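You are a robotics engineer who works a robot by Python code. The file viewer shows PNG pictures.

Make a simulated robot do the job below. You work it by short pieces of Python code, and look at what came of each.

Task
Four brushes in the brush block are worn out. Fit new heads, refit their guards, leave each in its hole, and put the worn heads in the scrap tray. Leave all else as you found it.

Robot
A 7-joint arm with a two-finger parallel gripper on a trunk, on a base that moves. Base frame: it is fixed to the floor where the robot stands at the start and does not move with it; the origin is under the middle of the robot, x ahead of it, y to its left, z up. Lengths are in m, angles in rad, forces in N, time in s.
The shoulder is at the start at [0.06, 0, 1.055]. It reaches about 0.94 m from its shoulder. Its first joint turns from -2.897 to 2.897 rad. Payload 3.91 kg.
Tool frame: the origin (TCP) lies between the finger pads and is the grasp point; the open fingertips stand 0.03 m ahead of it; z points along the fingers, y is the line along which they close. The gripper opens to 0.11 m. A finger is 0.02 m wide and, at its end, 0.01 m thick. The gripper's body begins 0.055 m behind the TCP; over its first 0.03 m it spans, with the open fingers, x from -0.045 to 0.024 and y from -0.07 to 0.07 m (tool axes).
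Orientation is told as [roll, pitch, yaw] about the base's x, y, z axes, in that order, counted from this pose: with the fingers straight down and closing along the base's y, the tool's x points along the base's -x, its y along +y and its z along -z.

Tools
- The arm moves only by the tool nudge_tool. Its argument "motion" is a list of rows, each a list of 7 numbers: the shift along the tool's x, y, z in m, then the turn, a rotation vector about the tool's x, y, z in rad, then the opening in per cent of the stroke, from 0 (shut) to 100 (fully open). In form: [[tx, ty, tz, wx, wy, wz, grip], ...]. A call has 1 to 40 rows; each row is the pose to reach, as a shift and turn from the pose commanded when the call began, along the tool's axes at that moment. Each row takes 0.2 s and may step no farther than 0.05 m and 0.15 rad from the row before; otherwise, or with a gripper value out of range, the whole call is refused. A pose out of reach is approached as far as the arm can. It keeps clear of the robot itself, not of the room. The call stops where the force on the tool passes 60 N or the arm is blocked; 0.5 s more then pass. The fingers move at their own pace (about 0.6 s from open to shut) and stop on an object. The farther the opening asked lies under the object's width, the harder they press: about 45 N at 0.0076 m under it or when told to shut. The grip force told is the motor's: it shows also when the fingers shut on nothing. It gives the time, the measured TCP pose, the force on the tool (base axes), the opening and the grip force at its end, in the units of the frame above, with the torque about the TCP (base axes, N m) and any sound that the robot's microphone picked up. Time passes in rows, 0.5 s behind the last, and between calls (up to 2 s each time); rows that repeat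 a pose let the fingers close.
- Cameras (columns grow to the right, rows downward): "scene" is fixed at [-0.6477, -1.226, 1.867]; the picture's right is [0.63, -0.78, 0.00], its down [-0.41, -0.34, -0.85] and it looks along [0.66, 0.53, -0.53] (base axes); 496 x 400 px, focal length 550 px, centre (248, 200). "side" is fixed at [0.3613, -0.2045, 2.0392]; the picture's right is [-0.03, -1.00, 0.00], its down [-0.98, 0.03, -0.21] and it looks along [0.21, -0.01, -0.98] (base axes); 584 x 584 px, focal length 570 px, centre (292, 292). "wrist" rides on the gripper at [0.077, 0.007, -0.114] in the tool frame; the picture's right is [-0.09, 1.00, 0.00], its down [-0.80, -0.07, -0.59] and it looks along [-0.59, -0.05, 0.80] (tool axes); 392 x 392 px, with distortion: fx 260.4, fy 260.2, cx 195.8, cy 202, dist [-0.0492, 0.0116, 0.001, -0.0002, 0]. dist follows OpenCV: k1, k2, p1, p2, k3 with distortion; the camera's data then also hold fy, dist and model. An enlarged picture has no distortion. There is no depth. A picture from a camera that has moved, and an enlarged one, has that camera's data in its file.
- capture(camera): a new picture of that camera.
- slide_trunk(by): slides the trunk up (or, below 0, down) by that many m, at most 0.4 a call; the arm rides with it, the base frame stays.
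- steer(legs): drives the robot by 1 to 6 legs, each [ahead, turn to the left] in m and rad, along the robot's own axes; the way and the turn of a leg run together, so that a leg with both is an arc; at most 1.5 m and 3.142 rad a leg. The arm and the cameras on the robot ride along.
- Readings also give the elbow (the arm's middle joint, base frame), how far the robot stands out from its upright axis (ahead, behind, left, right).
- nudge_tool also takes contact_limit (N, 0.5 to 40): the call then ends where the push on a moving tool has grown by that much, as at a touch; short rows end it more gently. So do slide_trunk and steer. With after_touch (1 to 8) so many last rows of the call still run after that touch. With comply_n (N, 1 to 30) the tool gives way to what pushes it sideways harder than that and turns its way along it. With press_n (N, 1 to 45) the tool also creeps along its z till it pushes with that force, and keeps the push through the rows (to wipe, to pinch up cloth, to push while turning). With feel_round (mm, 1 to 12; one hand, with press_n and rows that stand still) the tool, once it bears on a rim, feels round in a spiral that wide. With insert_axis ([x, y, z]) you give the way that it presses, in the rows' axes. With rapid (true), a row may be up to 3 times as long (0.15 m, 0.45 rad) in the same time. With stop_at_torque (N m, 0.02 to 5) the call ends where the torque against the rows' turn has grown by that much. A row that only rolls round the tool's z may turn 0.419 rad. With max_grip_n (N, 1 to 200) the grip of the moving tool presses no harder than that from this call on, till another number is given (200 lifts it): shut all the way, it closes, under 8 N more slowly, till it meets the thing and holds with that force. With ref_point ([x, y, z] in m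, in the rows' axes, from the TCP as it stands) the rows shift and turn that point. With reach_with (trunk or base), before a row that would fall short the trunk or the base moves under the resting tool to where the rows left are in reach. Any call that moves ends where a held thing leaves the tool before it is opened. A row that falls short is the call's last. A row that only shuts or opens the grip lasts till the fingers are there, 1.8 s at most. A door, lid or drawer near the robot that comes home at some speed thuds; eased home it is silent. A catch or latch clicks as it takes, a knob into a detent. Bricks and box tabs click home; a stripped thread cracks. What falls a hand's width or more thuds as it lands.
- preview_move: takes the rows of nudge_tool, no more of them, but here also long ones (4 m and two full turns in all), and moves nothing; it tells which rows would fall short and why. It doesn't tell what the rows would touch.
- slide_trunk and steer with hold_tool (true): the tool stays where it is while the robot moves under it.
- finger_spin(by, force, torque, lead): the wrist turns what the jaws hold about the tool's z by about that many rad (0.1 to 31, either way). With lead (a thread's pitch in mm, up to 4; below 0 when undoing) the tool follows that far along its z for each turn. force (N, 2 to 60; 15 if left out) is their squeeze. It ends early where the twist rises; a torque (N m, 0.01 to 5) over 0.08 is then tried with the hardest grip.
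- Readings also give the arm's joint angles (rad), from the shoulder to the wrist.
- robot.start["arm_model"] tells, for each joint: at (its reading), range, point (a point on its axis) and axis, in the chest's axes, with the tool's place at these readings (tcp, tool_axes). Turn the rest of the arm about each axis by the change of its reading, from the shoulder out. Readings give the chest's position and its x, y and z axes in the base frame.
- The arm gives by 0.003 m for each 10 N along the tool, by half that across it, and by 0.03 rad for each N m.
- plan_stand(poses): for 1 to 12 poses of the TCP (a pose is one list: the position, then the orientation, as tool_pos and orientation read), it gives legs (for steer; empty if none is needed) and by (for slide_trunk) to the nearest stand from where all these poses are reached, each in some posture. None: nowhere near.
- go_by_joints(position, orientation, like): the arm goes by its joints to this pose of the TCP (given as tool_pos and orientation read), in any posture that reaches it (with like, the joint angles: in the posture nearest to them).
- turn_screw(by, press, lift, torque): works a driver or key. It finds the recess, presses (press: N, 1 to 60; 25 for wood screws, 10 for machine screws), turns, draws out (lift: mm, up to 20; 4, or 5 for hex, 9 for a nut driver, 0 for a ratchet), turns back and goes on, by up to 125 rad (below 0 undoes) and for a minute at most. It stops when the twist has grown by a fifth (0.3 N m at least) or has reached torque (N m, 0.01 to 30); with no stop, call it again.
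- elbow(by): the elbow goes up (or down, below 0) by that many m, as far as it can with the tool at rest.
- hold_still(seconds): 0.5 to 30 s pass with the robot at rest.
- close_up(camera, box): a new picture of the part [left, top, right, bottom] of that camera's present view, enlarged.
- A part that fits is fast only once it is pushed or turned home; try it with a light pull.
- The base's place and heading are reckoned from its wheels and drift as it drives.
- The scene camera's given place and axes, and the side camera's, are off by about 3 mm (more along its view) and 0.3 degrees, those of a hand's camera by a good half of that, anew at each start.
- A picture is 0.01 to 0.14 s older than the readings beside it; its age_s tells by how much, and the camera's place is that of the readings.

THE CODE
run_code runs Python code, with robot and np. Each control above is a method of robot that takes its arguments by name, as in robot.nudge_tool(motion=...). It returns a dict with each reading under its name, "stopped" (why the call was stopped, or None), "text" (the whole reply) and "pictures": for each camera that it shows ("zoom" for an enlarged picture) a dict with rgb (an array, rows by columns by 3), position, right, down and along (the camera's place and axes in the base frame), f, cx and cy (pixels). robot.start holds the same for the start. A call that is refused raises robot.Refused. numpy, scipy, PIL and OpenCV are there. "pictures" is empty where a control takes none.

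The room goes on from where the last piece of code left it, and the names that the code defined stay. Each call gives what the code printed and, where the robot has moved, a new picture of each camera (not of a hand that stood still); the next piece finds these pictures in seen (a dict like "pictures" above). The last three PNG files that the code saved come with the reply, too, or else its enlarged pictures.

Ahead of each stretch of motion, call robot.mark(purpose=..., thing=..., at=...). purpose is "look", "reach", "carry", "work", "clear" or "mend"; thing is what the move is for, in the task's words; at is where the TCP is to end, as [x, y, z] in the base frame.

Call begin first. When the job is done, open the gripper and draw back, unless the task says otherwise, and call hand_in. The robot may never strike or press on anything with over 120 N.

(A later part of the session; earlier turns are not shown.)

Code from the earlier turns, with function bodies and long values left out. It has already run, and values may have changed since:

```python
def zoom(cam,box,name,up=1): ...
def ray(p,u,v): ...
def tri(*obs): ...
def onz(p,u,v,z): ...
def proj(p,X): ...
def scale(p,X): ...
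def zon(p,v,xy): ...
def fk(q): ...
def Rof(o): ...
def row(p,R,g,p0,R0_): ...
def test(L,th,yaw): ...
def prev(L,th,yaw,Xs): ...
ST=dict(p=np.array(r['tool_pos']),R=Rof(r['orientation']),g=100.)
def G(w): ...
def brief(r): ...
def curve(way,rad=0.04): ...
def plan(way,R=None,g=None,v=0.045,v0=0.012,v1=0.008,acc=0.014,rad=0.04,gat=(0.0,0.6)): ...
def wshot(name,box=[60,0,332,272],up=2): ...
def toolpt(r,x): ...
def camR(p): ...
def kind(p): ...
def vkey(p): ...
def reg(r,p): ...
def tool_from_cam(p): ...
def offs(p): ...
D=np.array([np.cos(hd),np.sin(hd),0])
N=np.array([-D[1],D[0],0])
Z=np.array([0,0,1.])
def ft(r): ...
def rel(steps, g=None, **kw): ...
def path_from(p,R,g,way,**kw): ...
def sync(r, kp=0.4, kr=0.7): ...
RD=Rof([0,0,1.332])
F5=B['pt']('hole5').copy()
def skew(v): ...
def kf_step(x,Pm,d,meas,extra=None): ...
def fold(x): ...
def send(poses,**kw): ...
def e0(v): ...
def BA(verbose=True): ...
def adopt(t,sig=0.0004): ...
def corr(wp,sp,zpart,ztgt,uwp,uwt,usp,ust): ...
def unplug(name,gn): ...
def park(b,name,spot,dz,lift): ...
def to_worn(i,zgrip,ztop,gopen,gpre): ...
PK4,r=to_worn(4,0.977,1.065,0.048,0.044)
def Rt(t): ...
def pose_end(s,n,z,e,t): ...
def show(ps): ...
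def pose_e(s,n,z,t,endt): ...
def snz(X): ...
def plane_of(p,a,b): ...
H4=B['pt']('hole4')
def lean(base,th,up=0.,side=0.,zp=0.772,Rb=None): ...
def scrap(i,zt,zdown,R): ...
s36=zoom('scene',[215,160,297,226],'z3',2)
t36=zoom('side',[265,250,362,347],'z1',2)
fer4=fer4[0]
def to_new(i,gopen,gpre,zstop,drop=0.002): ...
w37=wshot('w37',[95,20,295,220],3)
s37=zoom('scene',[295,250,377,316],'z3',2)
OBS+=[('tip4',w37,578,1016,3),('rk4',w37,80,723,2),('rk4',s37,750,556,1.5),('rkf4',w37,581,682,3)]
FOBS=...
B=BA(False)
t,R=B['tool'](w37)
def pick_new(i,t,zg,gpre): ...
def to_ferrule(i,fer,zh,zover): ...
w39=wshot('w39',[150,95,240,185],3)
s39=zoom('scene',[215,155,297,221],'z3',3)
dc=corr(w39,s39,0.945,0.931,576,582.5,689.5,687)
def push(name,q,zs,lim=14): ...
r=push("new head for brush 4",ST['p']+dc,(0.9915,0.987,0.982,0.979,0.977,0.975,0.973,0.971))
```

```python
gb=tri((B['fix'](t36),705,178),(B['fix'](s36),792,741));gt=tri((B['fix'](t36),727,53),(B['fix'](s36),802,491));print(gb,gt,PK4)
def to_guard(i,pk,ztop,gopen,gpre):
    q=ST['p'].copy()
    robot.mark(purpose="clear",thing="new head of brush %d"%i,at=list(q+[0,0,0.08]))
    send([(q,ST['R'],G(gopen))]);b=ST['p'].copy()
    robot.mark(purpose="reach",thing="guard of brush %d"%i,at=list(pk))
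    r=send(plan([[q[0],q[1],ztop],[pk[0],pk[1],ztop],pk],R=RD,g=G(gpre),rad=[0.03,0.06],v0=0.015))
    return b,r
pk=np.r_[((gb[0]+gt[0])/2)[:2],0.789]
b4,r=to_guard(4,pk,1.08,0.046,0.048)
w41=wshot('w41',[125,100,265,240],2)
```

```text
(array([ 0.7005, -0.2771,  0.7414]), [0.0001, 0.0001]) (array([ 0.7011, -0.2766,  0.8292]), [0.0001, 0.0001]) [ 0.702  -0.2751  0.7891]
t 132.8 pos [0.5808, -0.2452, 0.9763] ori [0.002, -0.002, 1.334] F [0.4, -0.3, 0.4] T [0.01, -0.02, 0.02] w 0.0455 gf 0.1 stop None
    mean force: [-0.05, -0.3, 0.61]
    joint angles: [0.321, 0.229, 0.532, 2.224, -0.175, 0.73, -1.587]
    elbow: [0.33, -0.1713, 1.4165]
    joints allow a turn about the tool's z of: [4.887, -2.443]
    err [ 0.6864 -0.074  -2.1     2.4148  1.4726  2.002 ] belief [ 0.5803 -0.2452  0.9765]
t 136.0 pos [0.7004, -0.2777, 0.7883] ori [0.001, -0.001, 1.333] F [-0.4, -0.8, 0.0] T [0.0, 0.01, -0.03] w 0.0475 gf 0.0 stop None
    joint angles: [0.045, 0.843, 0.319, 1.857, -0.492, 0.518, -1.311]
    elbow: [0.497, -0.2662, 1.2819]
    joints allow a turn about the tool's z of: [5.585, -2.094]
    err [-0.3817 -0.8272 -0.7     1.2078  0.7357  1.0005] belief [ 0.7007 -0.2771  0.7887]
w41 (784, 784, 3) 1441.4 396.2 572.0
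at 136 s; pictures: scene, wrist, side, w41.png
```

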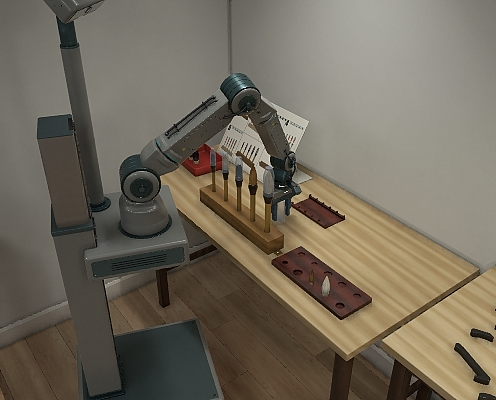

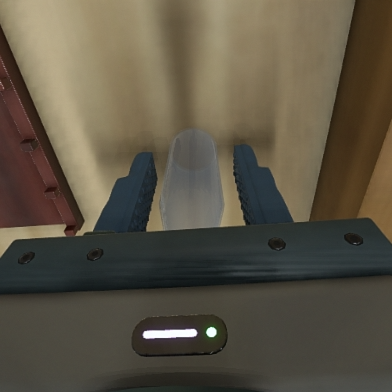

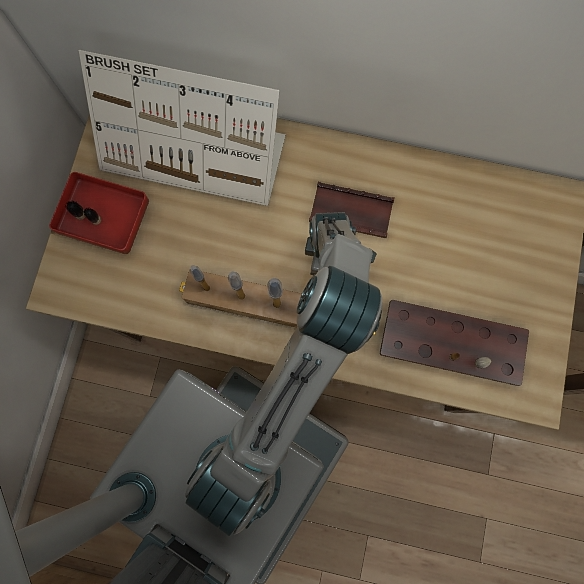

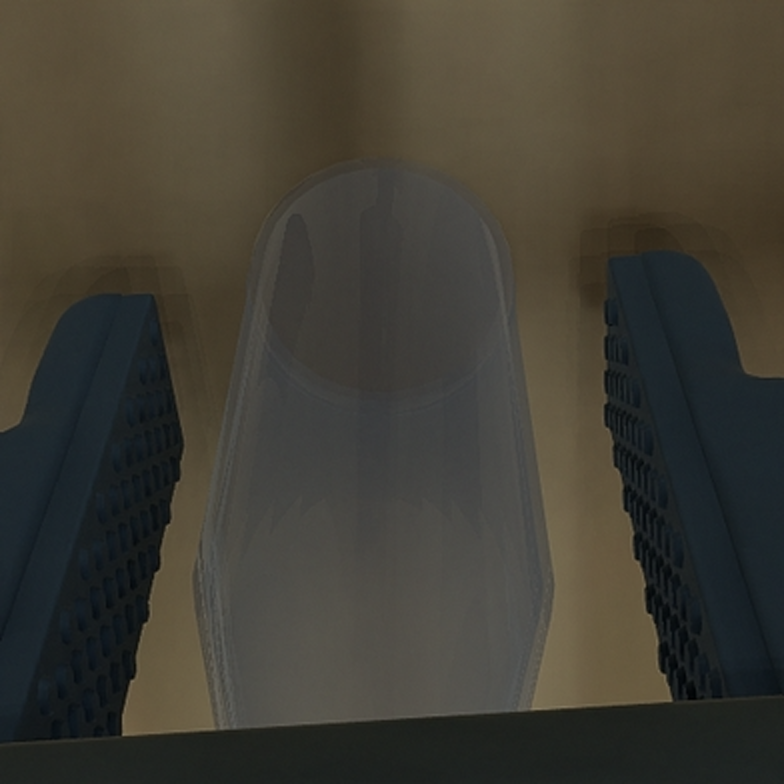

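```python
def guard_over(i,b,dn,ztop,zstop,zseat):
    q=ST['p']+dn*N
    r=send([(q,RD,ST['g']*0.85),(q,RD,0.)],max_grip_n=25)
    robot.mark(purpose="carry",thing="guard of brush %d"%i,at=[b[0],b[1],zseat])
    return send(plan([[q[0],q[1],ztop],[b[0],b[1],ztop],[b[0],b[1],zstop]],R=RD,rad=[0.06,0.025],v0=0.012,v1=0.006))
r=guard_over(4,b4,0.0007,1.10,1.04,0.979)
w42=wshot('w42',[140,70,250,180],3);reg(r,w42)
s42=zoom('scene',[215,150,297,216],'z3',3)
```

```text
t 137.3 pos [0.7007, -0.2772, 0.7896] ori [-0.001, -0.001, 1.333] F [-0.5, -0.7, 0.8] T [0.0, 0.05, 0.05] w 0.0321 gf 21.7 stop None
    joint angles: [0.045, 0.843, 0.321, 1.855, -0.49, 0.522, -1.311]
    elbow: [0.4968, -0.2627, 1.2812]
    joints allow a turn about the tool's z of: [5.585, -2.094]
    err [-0.6765  0.0172  0.9466  0.7357 -1.2078  0.9995] belief [ 0.7012 -0.2772  0.789 ]
t 140.5 pos [0.5807, -0.2437, 1.04] ori [-0.001, -0.001, 1.333] F [0.1, -0.7, -0.1] T [0.01, 0.04, -0.01] w 0.032 gf 21.5 stop None
    joint angles: [0.363, 0.105, 0.559, 2.142, -0.07, 0.909, -1.681]
    elbow: [0.298, -0.1401, 1.4302]
    joints allow a turn about the tool's z of: [4.712, -1.396]
    err [ 0.3962  1.4507  0.      0.7357 -1.2078  0.9995] belief [ 0.5804 -0.2449  1.04  ]
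w42 (1176, 1176, 3) 2729.3999999999996 595.8 1406.6999999999998
z3 (1200, 1488, 3) 9971.400000000001 598.8 908.4000000000001
at 140 s; pictures: scene, wrist, side, w42.png, z3.png
```

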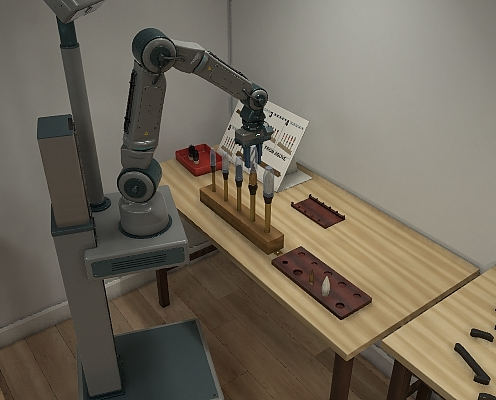

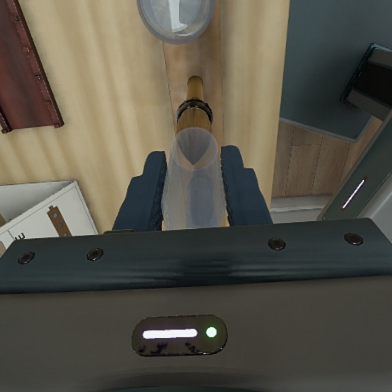

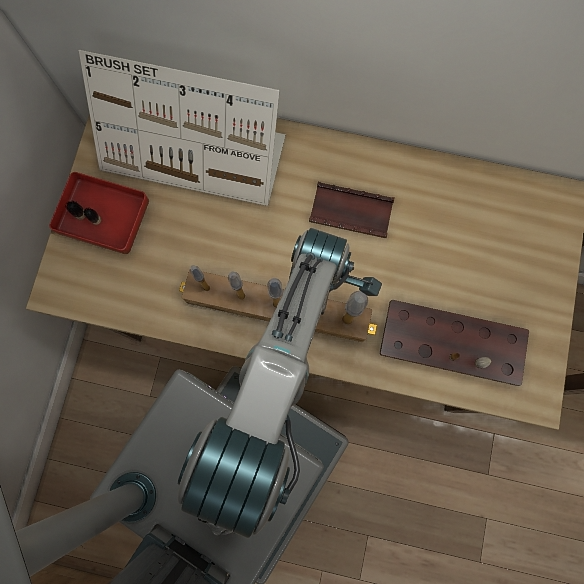

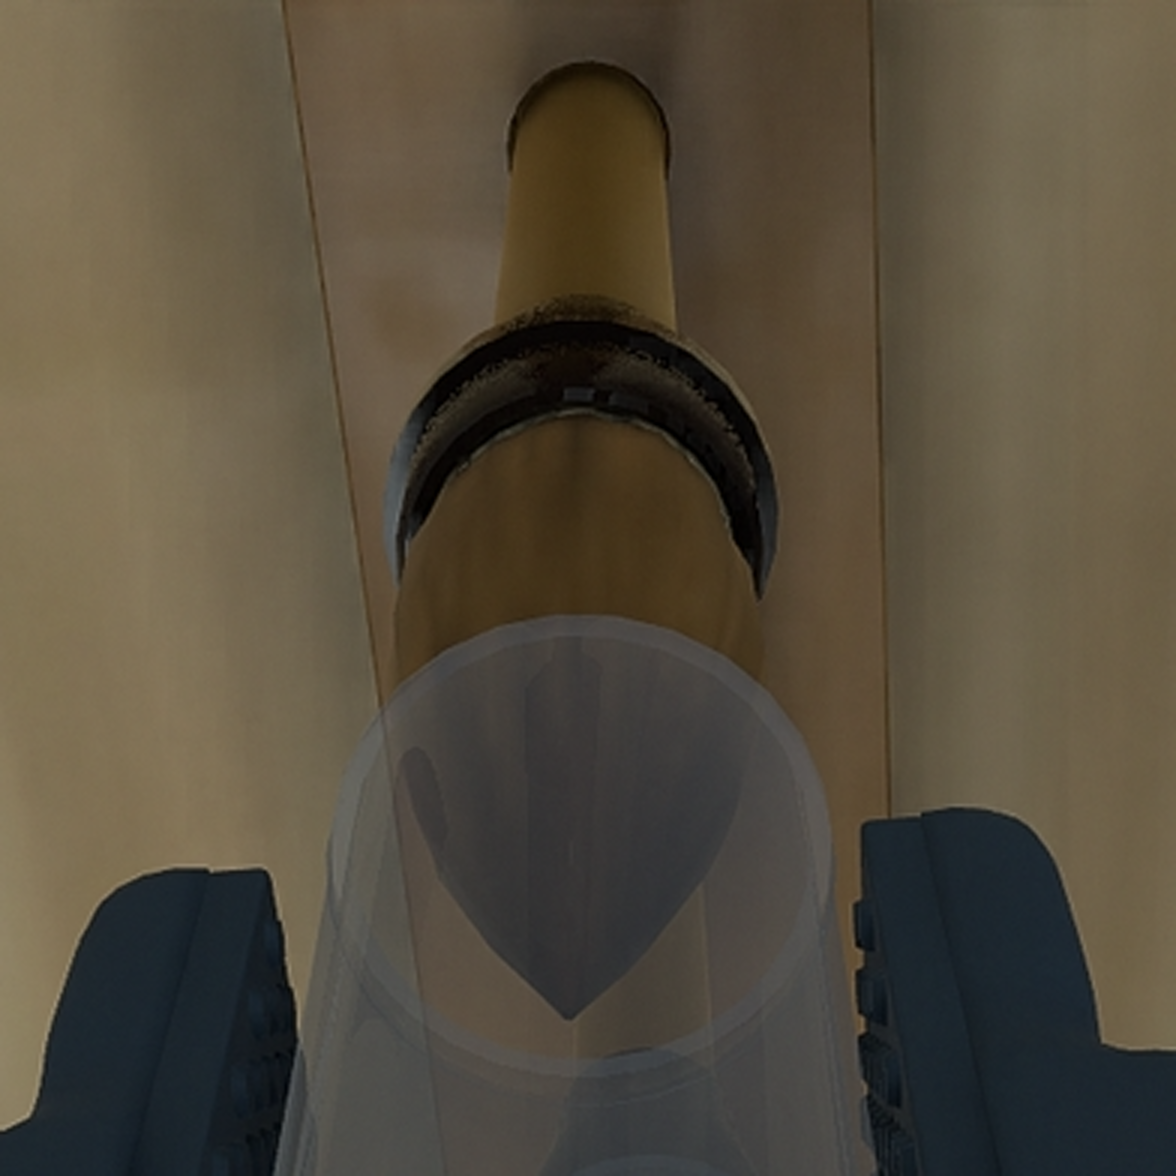

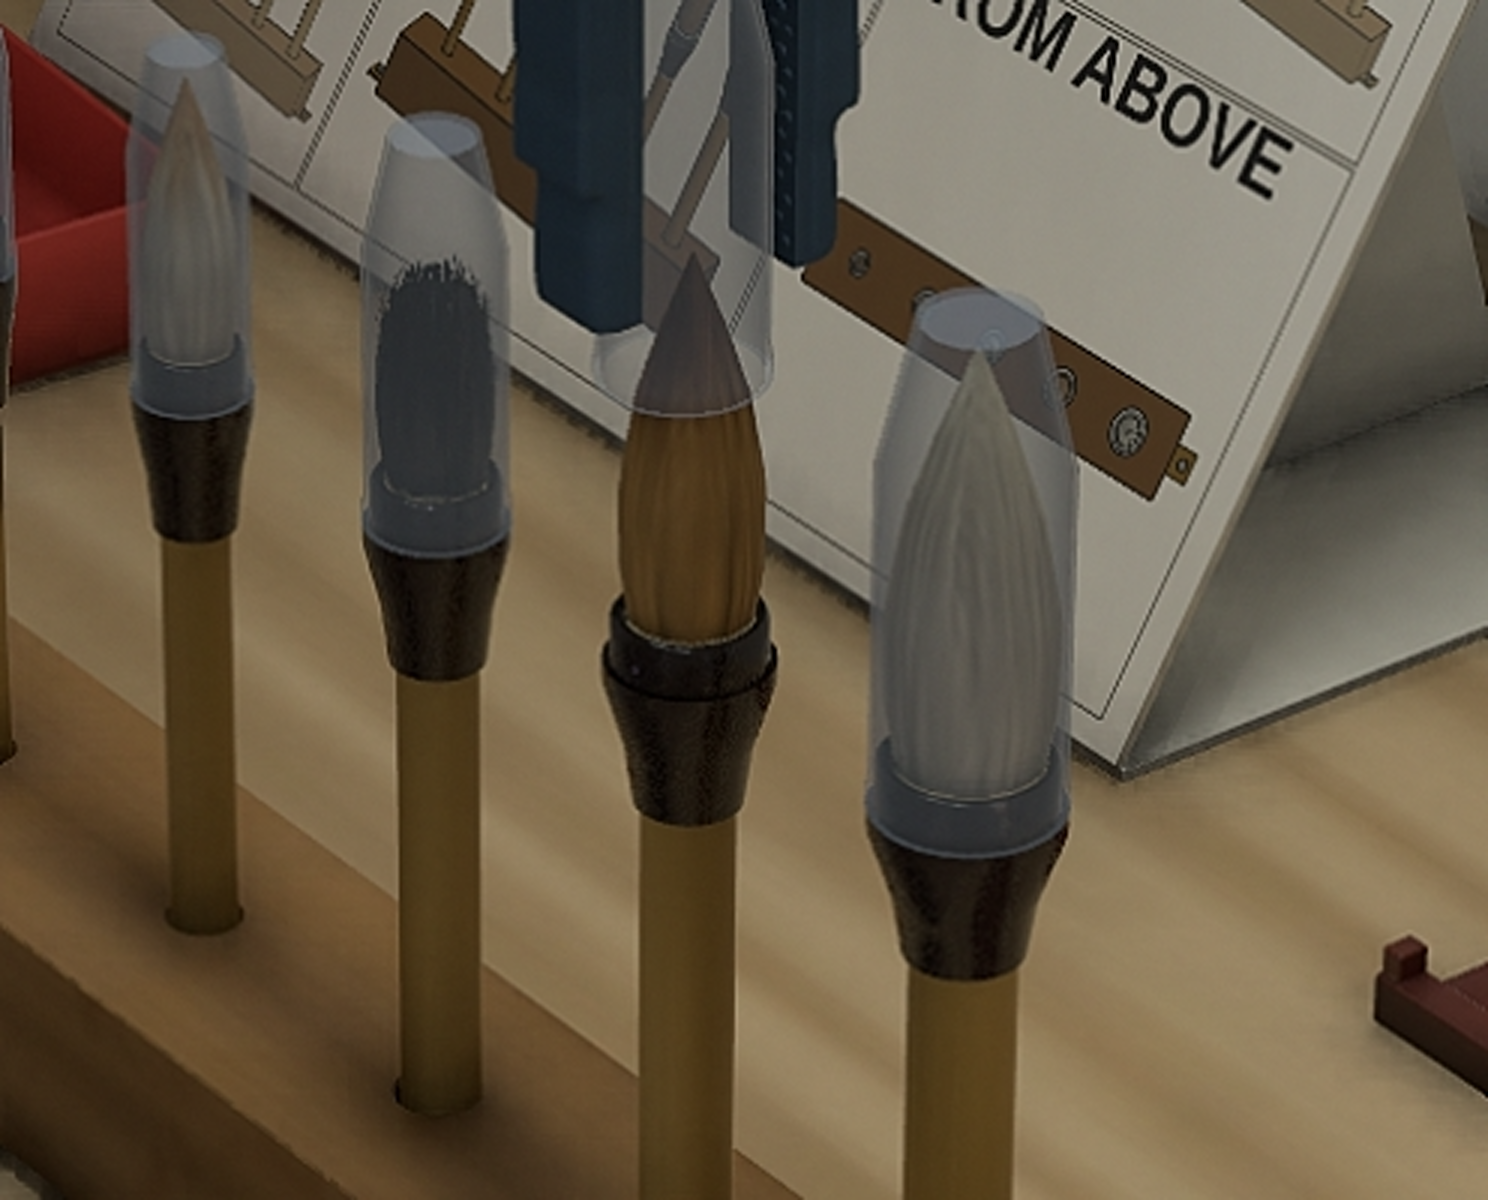

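```python
dc=corr(w42,s42,0.992,0.931,581,581.5,682,690)
q=ST['p']+dc
robot.mark(purpose="work",thing="guard of brush 4",at=[q[0],q[1],0.979])
r=send(plan([[q[0],q[1],1.032],[q[0],q[1],0.9935]],v=0.016,v0=0.008,v1=0.006,rad=0.003))
w43=wshot('w43',[150,95,240,185],2);reg(r,w43)
s43=zoom('scene',[215,155,297,221],'z3',3)
```

```text
corr N,D mm [0.1905 2.844 ] raw [-0.4307  1.8647]
t 141.8 pos [0.5804, -0.2463, 0.9933] ori [-0.001, -0.001, 1.333] F [0.2, -0.5, -1.0] T [0.02, -0.02, 0.02] w 0.032 gf 21.5 stop None
    joint angles: [0.337, 0.194, 0.539, 2.201, -0.141, 0.778, -1.621]
    elbow: [0.3207, -0.1644, 1.4226]
    joints allow a turn about the tool's z of: [4.712, -2.443]
    err [ 0.5085  1.3759 -0.2     0.8689 -1.211   1.0183] belief [ 0.58   -0.2474  0.9935]
w43 (784, 784, 3) 2236.4 398.6 929.6
z3 (1200, 1488, 3) 9971.400000000001 598.8 817.8000000000001
at 142 s; pictures: scene, wrist, side, w43.png, z3.png
```

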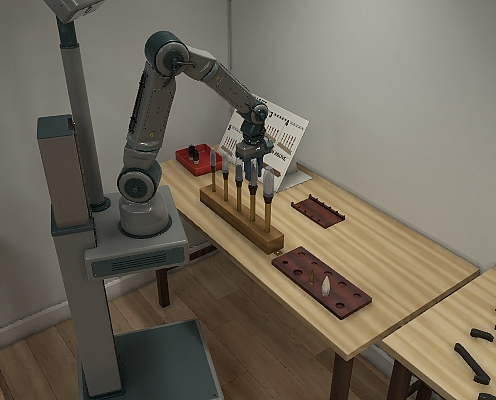

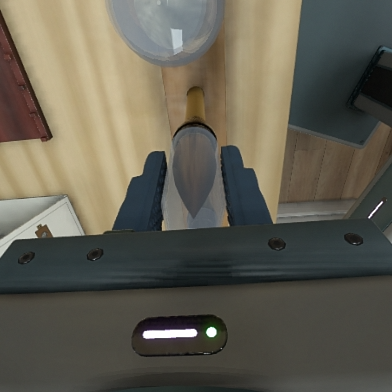

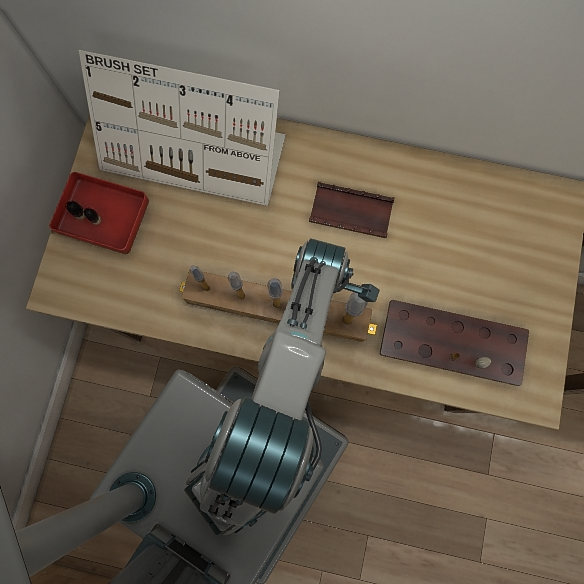

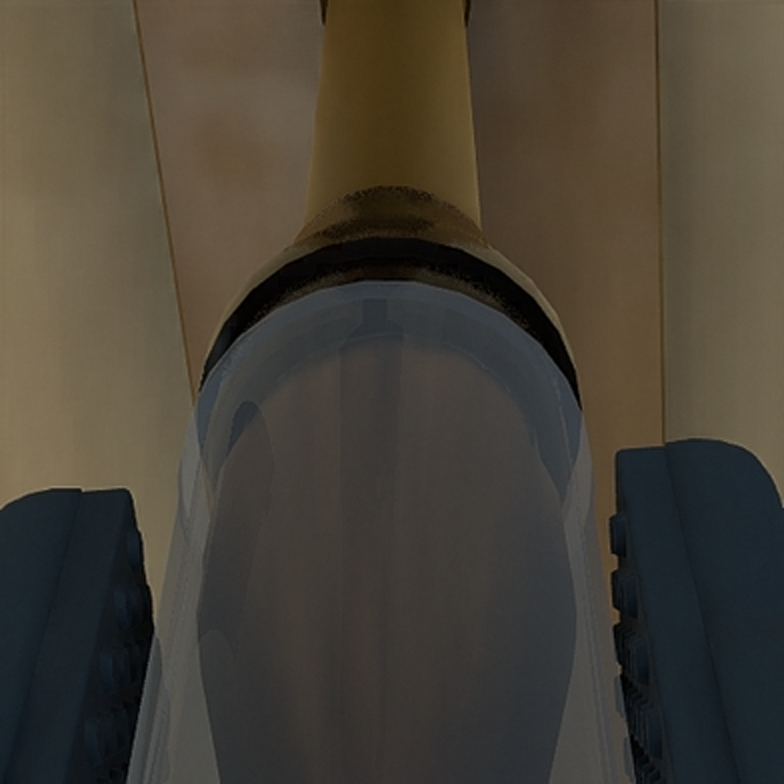

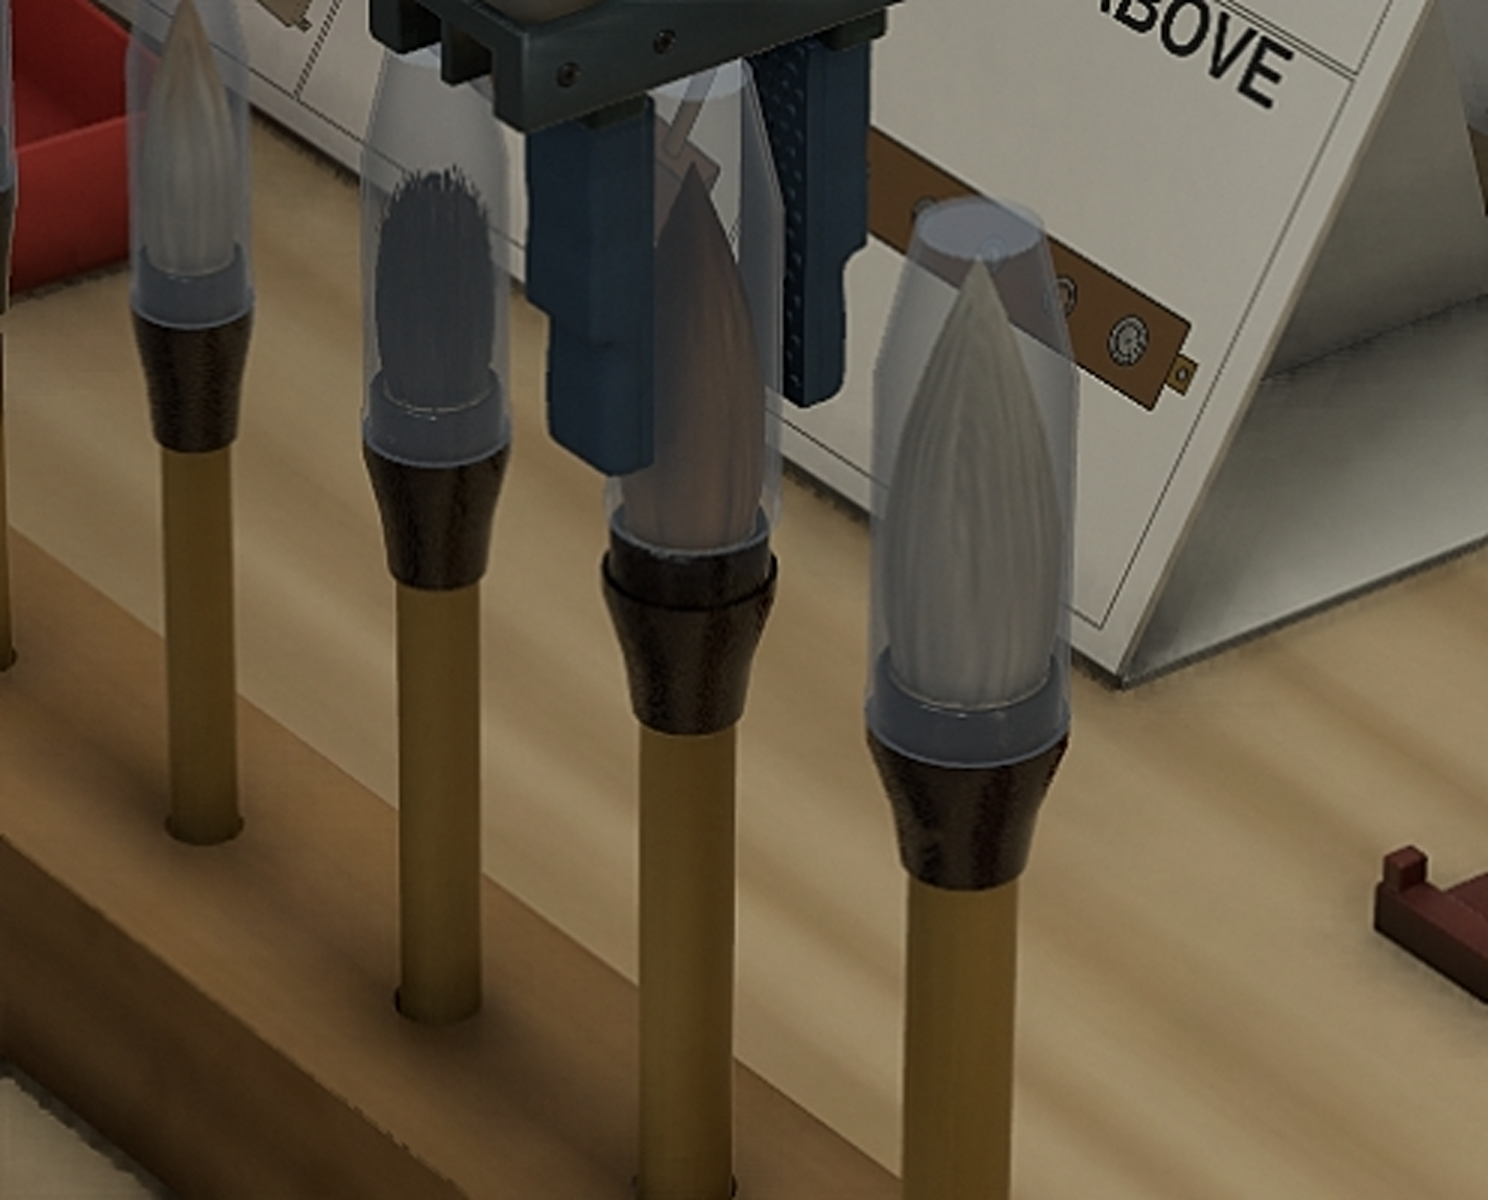

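```python
dc=corr(w43,s43,0.9445,0.931,386.5,390,692.5,689.5)
r=push("guard of brush 4",ST['p']+dc,(0.991,0.987,0.983,0.980,0.978,0.976,0.974,0.972))
s44=zoom('scene',[215,155,297,221],'z3',2)
```

```text
corr N,D mm [-0.1635 -0.5304] raw [ 0.209  -0.4502]
t 143.8 pos [0.5797, -0.2461, 0.9828] ori [-0.001, -0.001, 1.333] F [-0.4, -0.6, 2.2] T [-0.02, -0.05, 0.01] w 0.032 gf 21.1 stop stopped in row 8: the force on the tool changed by as much as was asked; the commanded pose now lies on the row's line, as far along as the tool got
    joint angles: [0.326, 0.216, 0.532, 2.217, -0.161, 0.742, -1.602]
    elbow: [0.3254, -0.1695, 1.4202]
    joints allow a turn about the tool's z of: [4.887, -2.443]
    heard: snap
    stopped in row 8: the force on the tool changed by as much as was asked; the commanded pose now lies on the row's line, as far along as the tool got
    err [-0.2466  0.778   0.      0.7357 -1.2078  0.9995] belief [ 0.5799 -0.2469  0.9828]
z3 (800, 992, 3) 6647.6 399.2 545.2
at 144 s; pictures: scene, wrist, side, z3.png
```

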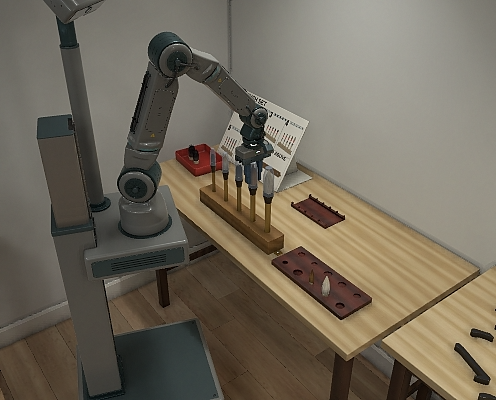

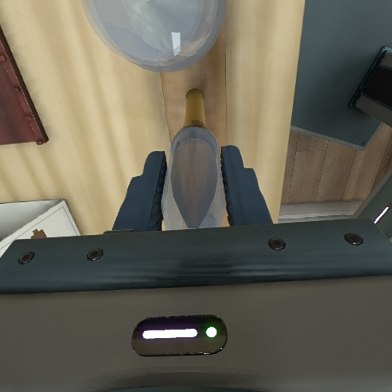

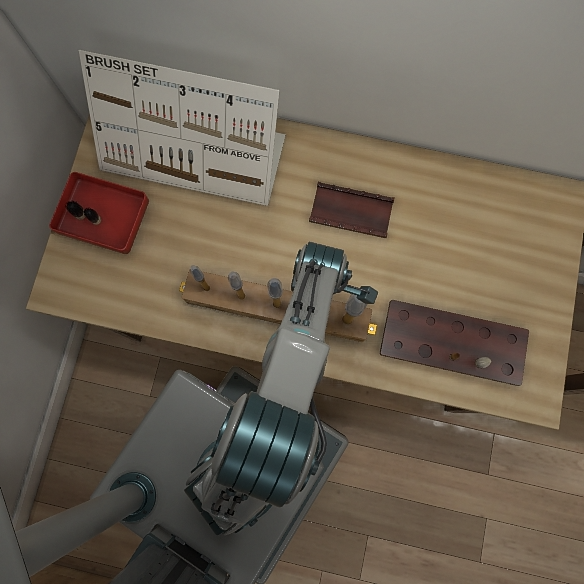

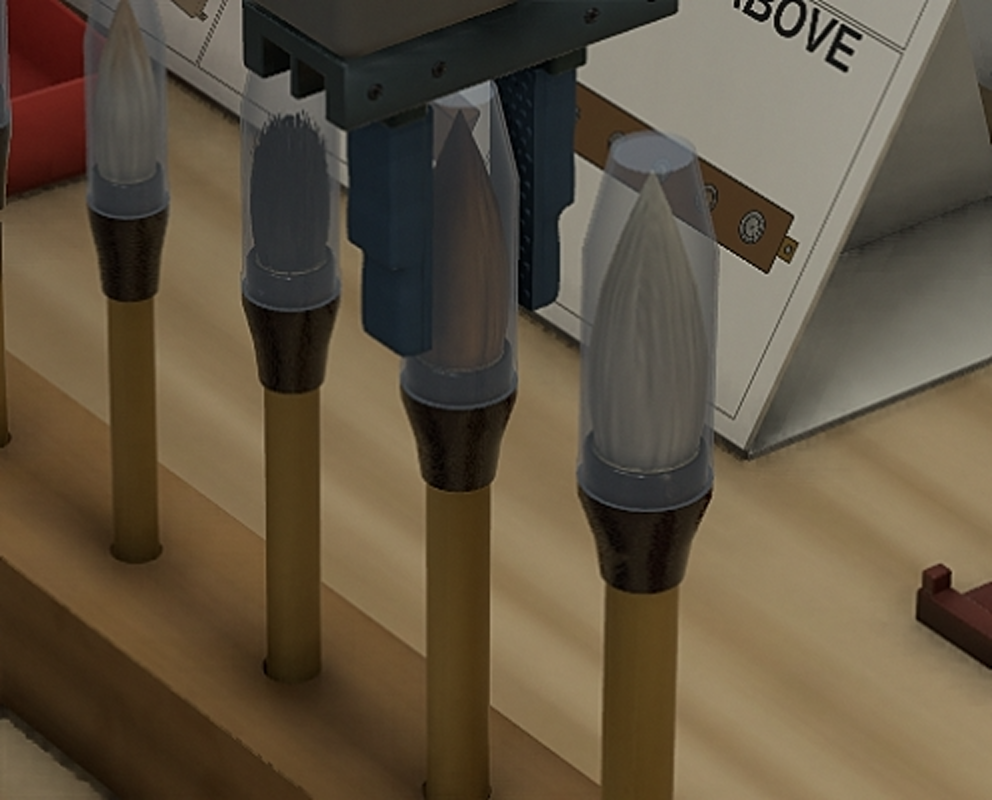

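```python
RB_=RD
q=ST['p'].copy()
robot.mark(purpose="clear",thing="guard of brush 4",at=list(q-0.035*D))
r=send([(q,ST['R'],G(0.05))])
X=B['pt']('hole3');g3=np.array([X[0],X[1],0.969])
robot.mark(purpose="reach",thing="guard of brush 3",at=list(g3))
r=send(plan([ST['p']-0.04*D+[0,0,0.005],g3],R=RD,g=G(0.042),v=0.025,gat=(0.6,1)))
w45=wshot('w45',[125,100,265,240],2)
def unplug(name,gn,seq):
    b=ST['p'].copy()
    robot.mark(purpose="work",thing=name,at=list(lean(b,*seq[-1])[0]))
    send([(b,RD,0.)],max_grip_n=gn)
    r=send([lean(b,t,u,s)+(0.,) for t,u,s in seq],contact_limit=22);ft(r)
    return b,r
SEQG=[(0.02,0.0004,0),(0.04,0.0008,0),(0.052,0.001,0.0003),(0.052,0.0025,0.001),(0.052,0.0045,0.0014),(0.052,0.0075,0.0018)]
g3,r=unplug("guard of brush 3",25,SEQG)
s46=zoom('scene',[200,150,282,216],'z3',2)
```

```text
t 144.3 pos [0.5796, -0.246, 0.9826] ori [-0.001, -0.001, 1.333] F [-0.3, 0.1, -0.2] T [0.03, -0.02, -0.01] w 0.0498 gf 0.2 stop None
    mean force: [0.19, -0.32, 0.83]
    joint angles: [0.326, 0.216, 0.532, 2.217, -0.162, 0.742, -1.602]
    elbow: [0.3254, -0.1695, 1.4202]
    joints allow a turn about the tool's z of: [4.887, -2.443]
    err [-0.3466  0.878  -0.2     0.7357 -1.2078  0.9995] belief [ 0.5799 -0.2467  0.9826]
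t 145.8 pos [0.6004, -0.1684, 0.9665] ori [-0.003, 0.005, 1.334] F [0.2, 0.0, -0.2] T [0.01, 0.02, 0.0] w 0.0421 gf 0.0 stop None
    joint angles: [0.143, 0.239, 0.576, 2.251, -0.208, 0.696, -1.335]
    elbow: [0.3498, -0.1599, 1.4175]
    joints allow a turn about the tool's z of: [4.712, -2.618]
    err [ 1.2753 -0.4625 -2.5    -5.566  -1.7378  2.0075] belief [ 0.5994 -0.168   0.9678]
w45 (784, 784, 3) 1441.4 396.2 572.0
t 146.8 pos [0.6001, -0.1682, 0.9667] ori [0.0, 0.004, 1.331] F [-0.3, -0.1, 0.6] T [-0.02, 0.03, -0.02] w 0.028 gf 21.9 stop None
    joint angles: [0.143, 0.239, 0.576, 2.251, -0.208, 0.696, -1.335]
    elbow: [0.3459, -0.1558, 1.4155]
    joints allow a turn about the tool's z of: [4.712, -2.618]
    err [ 0.7417 -0.1847 -1.0777 -3.886   0.9481 -1.    ] belief [ 0.5995 -0.168   0.9674]
t 148.6 pos [0.6101, -0.1703, 0.9748] ori [0.054, 0.0, 1.331] F [-1.7, 1.1, -1.3] T [-0.02, 0.04, 0.0] w 0.028 gf 21.6 stop None
    joint angles: [0.134, 0.279, 0.576, 2.173, -0.204, 0.796, -1.34]
    elbow: [0.3574, -0.1643, 1.4139]
    joints allow a turn about the tool's z of: [4.712, -2.618]
    heard: pop
    err [-1.2722  0.6334 -0.1094  0.5005  1.9366 -1.0007] belief [ 0.6114 -0.1709  0.9749]
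F(N,D,Z) -1.9115973992938824 -0.6676791018242706 -1.3 T about lean axis 0.034149378124344314 tilt 0.0539736972251137
z3 (800, 992, 3) 6647.6 580.6 605.6
at 149 s; pictures: scene, wrist, side, w45.png, z3.png
```

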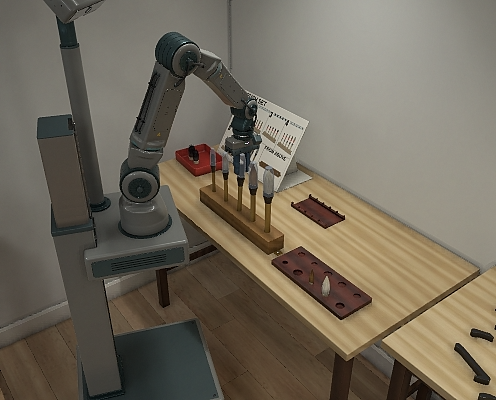

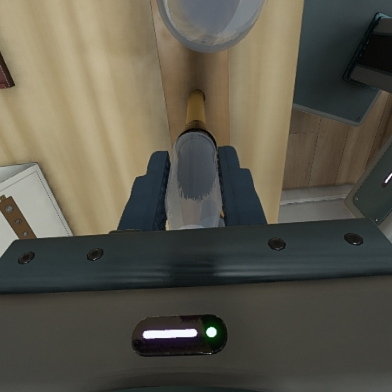

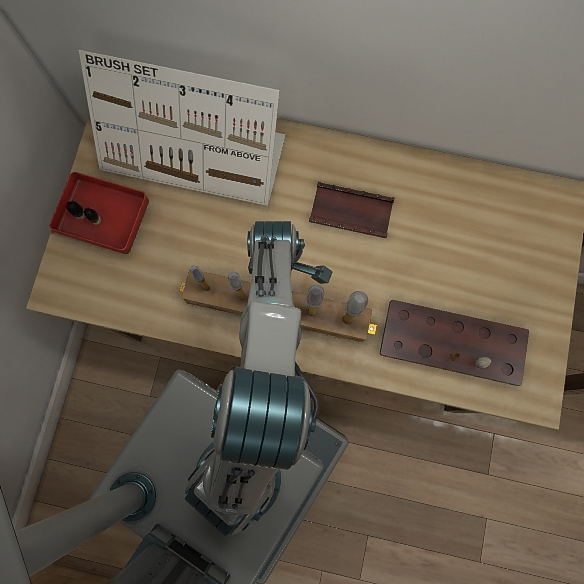

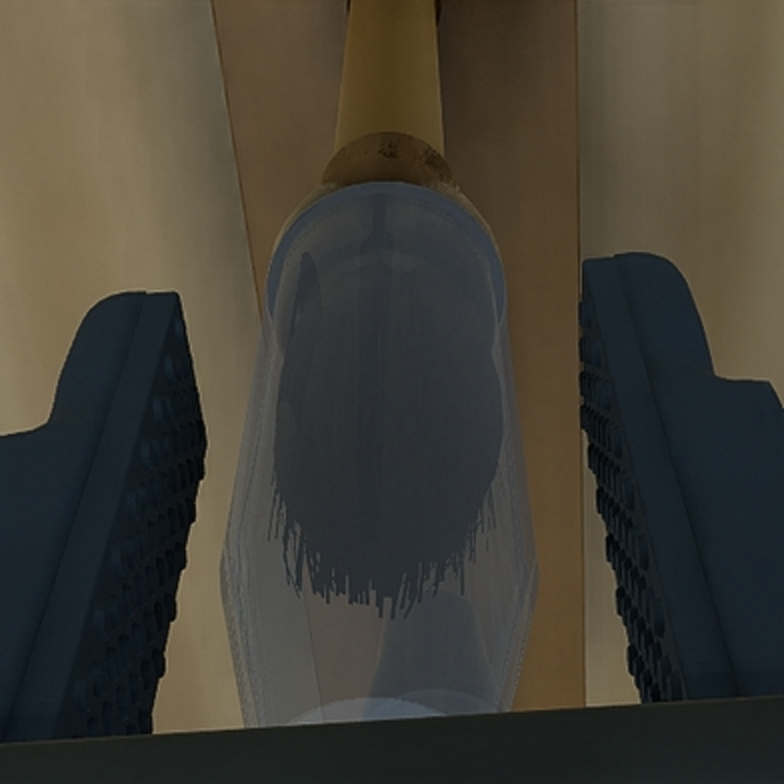

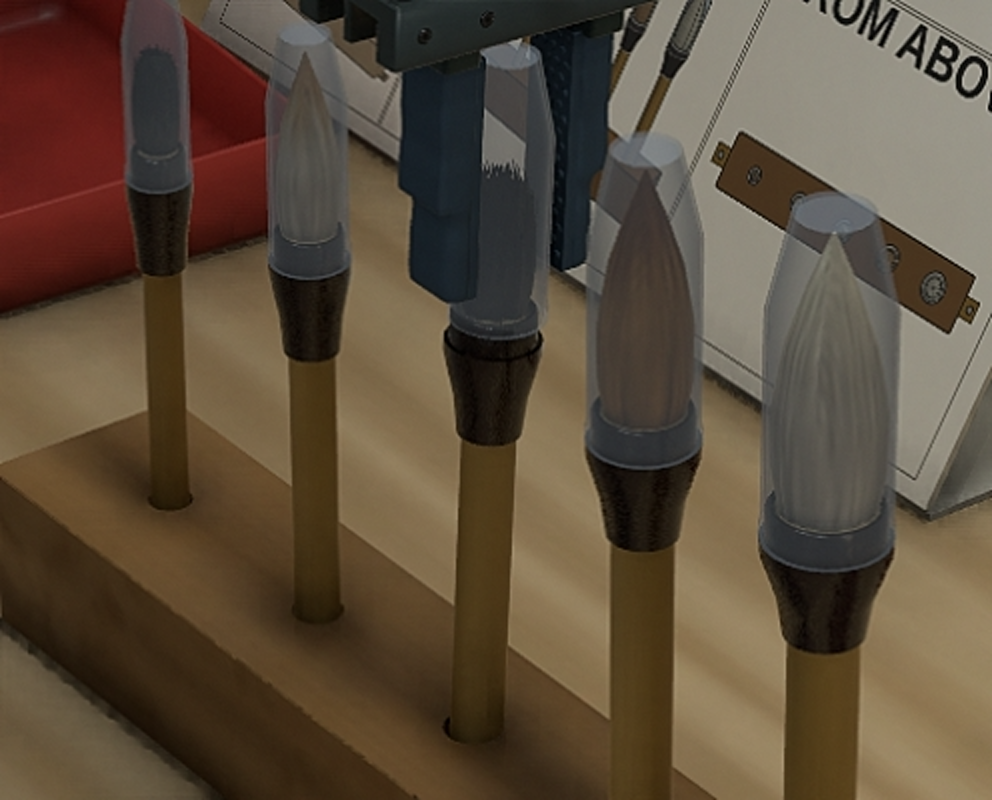

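```python
def park(b,name,spot,dz,lift):
    pk=np.array([spot[0],spot[1],b[2]-dz])
    robot.mark(purpose="carry",thing=name,at=list(pk))
    ps=[lean(b,t,u,s)+(0.,) for t,u,s in [(0.047,0.011,0.0008),(0.025,0.015,0),(0.005,0.020,0),(0,0.030,0)]]
    ps+=path_from(ps[-1][0],RD,0.,[b+[0,0,lift],[pk[0],pk[1],b[2]+lift],pk+[0,0,0.006]],v0=0.016,rad=[0.035,0.05])
    r=send(ps)
    if r['stopped']: return None,r
    q=ST['p'].copy()
    r=send([(np.array([q[0],q[1],pk[2]+d]),RD,0.) for d in (0.003,0.001,-0.001,-0.003,-0.005)],contact_limit=2)
    return ST['p'].copy(),r
PK3,r=park(g3,"guard of brush 3",g3+0.125*N,0.185,0.105)
wp3=wshot('wp3',[125,100,265,240],2)
s47=zoom('scene',[200,150,300,230],'z3',2)
```

```text
t 152.4 pos [0.7216, -0.1989, 0.7893] ori [0.0, 0.002, 1.336] F [0.5, -0.7, -0.6] T [-0.01, -0.01, 0.01] w 0.028 gf 21.3 stop None
    joint angles: [-0.108, 0.841, 0.335, 1.871, -0.524, 0.517, -1.115]
    elbow: [0.5196, -0.2228, 1.2822]
    joints allow a turn about the tool's z of: [5.411, -2.443]
    err [ 0.7733 -1.3815  0.5223 -1.9442  0.4692  4.    ] belief [ 0.721  -0.1978  0.7889]
t 153.8 pos [0.7218, -0.1961, 0.7831] ori [-0.002, 0.002, 1.336] F [-0.3, -0.3, 0.2] T [0.0, 0.02, 0.03] w 0.028 gf 21.9 stop stopped in row 4: the force on the tool changed by as much as was asked; the commanded pose now lies on the row's line, as far along as the tool got
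    joint angles: [-0.113, 0.852, 0.33, 1.868, -0.529, 0.508, -1.11]
    elbow: [0.5241, -0.2228, 1.2772]
    joints allow a turn about the tool's z of: [5.411, -2.443]
    stopped in row 4: the force on the tool changed by as much as was asked; the commanded pose now lies on the row's line, as far along as the tool got
    err [ 0.8081  1.7022  0.     -2.4134 -1.475   4.002 ] belief [ 0.7211 -0.1975  0.7831]
wp3 (784, 784, 3) 1441.4 396.2 572.0
z3 (800, 992, 3) 5451.0 476.2 499.2
at 154 s; pictures: scene, wrist, side, wp3.png, z3.png
```

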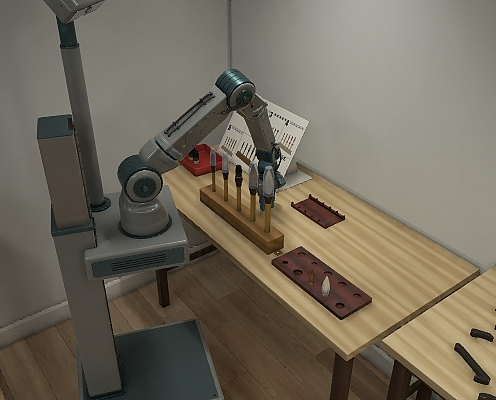

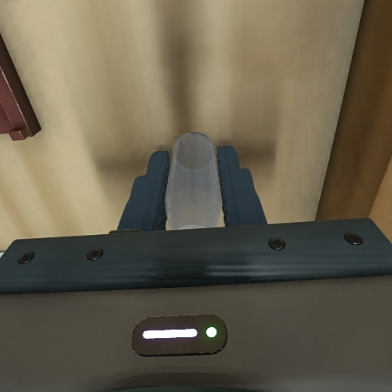

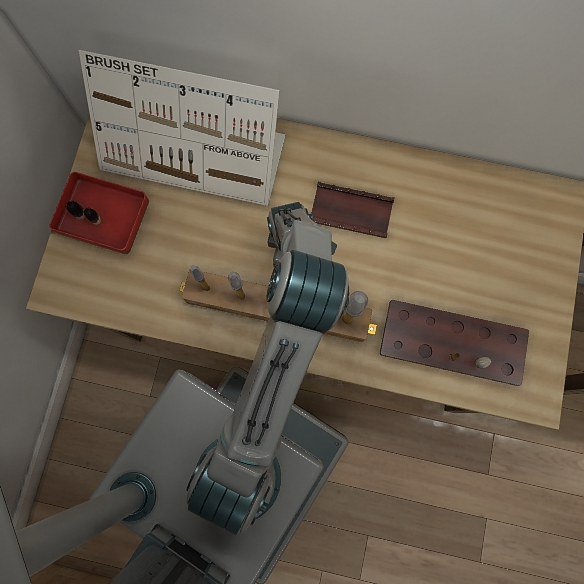

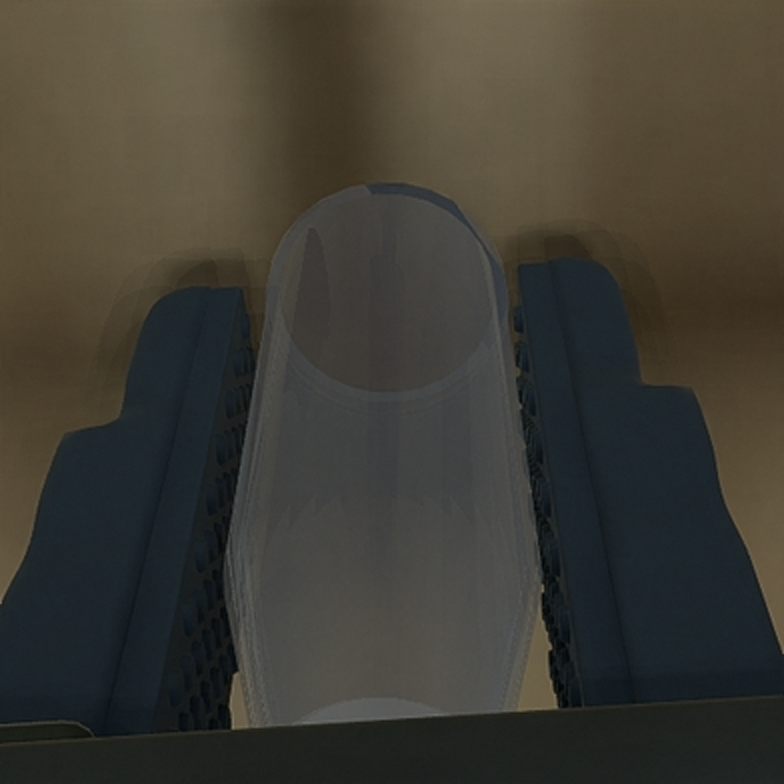

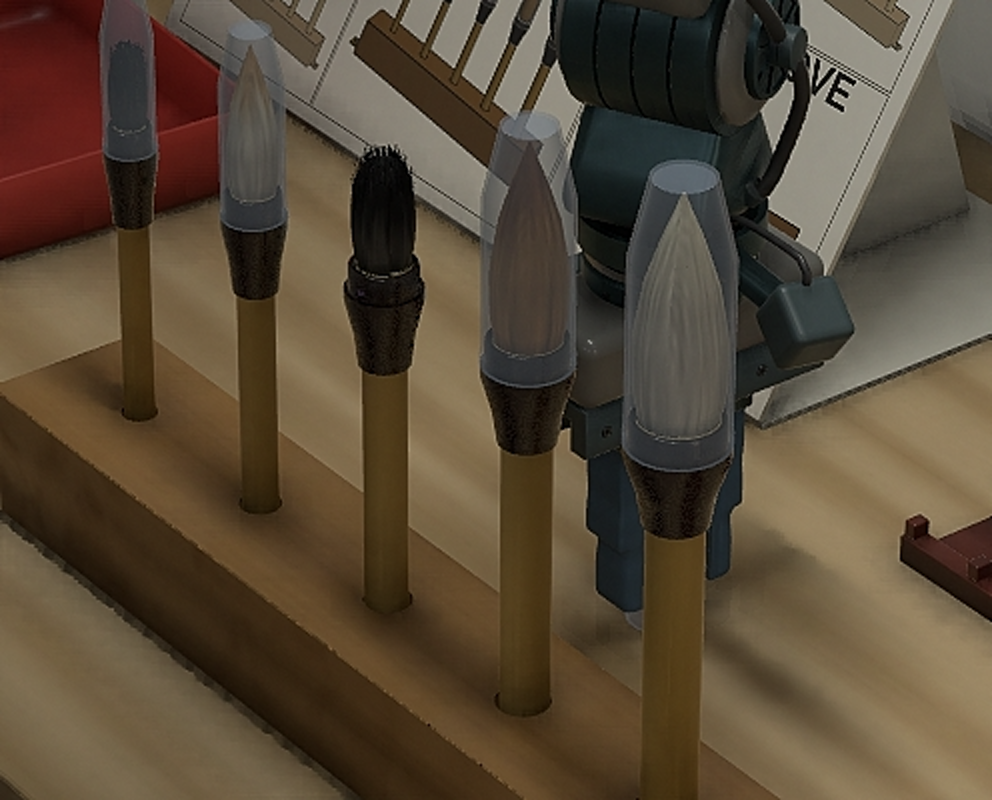

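```python
PK3,r=to_worn(3,0.9685,1.055,0.044,0.040)
w48=wshot('w48',[125,100,265,240],2)
SEQH=[(0.02,0.0004,0),(0.04,0.0008,0),(0.052,0.001,0.0005),(0.052,0.0025,0.0013),(0.052,0.0045,0.0018),(0.052,0.007,0.002),(0.052,0.010,0.002),(0.052,0.013,0.0016),(0.052,0.018,0.0007)]
h3,r=unplug("worn head of brush 3",30,SEQH)
s49=zoom('scene',[200,150,282,216],'z3',2)
```

```text
t 154.4 pos [0.7208, -0.1963, 0.7828] ori [0.0, 0.002, 1.336] F [-0.2, 0.0, 0.3] T [0.02, 0.03, 0.01] w 0.0443 gf 0.0 stop None
    mean force: [0.31, -0.1, 0.32]
    joint angles: [-0.115, 0.852, 0.328, 1.869, -0.529, 0.506, -1.108]
    elbow: [0.5237, -0.221, 1.2781]
    joints allow a turn about the tool's z of: [5.411, -2.443]
    err [-0.3397  1.1836 -0.3007 -2.0255  0.5776  3.8551] belief [ 0.7211 -0.1973  0.783 ]
t 157.4 pos [0.598, -0.1687, 0.968] ori [0.001, -0.003, 1.332] F [0.2, -0.5, 0.0] T [-0.02, -0.03, 0.01] w 0.0406 gf 0.0 stop None
    joint angles: [0.161, 0.237, 0.588, 2.25, -0.195, 0.703, -1.353]
    elbow: [0.3456, -0.1592, 1.4157]
    joints allow a turn about the tool's z of: [4.712, -2.618]
    err [-1.1247 -0.7625 -0.5     3.1514  0.262   0.0015] belief [ 0.5989 -0.1681  0.9683]
w48 (784, 784, 3) 1441.4 396.2 572.0
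t 158.6 pos [0.5981, -0.1683, 0.9679] ori [-0.001, 0.0, 1.334] F [0.0, 0.6, 0.5] T [0.0, 0.03, 0.0] w 0.0191 gf 26.9 stop None
    joint angles: [0.157, 0.236, 0.586, 2.253, -0.201, 0.7, -1.346]
    elbow: [0.3444, -0.1572, 1.4179]
    joints allow a turn about the tool's z of: [4.712, -2.618]
    err [-0.8265 -0.2265 -0.4227 -0.2356 -0.9719  2.    ] belief [ 0.5988 -0.1681  0.9682]
t 160.8 pos [0.6102, -0.1702, 0.9863] ori [0.052, -0.002, 1.333] F [-0.1, -0.7, -0.1] T [0.01, 0.02, 0.0] w 0.0191 gf 26.8 stop None
    joint angles: [0.154, 0.255, 0.592, 2.162, -0.183, 0.827, -1.363]
    elbow: [0.3468, -0.1588, 1.4143]
    joints allow a turn about the tool's z of: [4.538, -2.618]
    heard: pop
    err [-0.2308  0.6678  0.3034  1.9699 -0.4785  0.9993] belief [ 0.6104 -0.1708  0.9861]
F(N,D,Z) 0.06804283102555556 0.7038253854089291 -0.1 T about lean axis 0.02179518987252343 tilt 0.05197751519846142
z3 (800, 992, 3) 6647.6 580.6 605.6
at 161 s; pictures: scene, wrist, side, w48.png, z3.png
```

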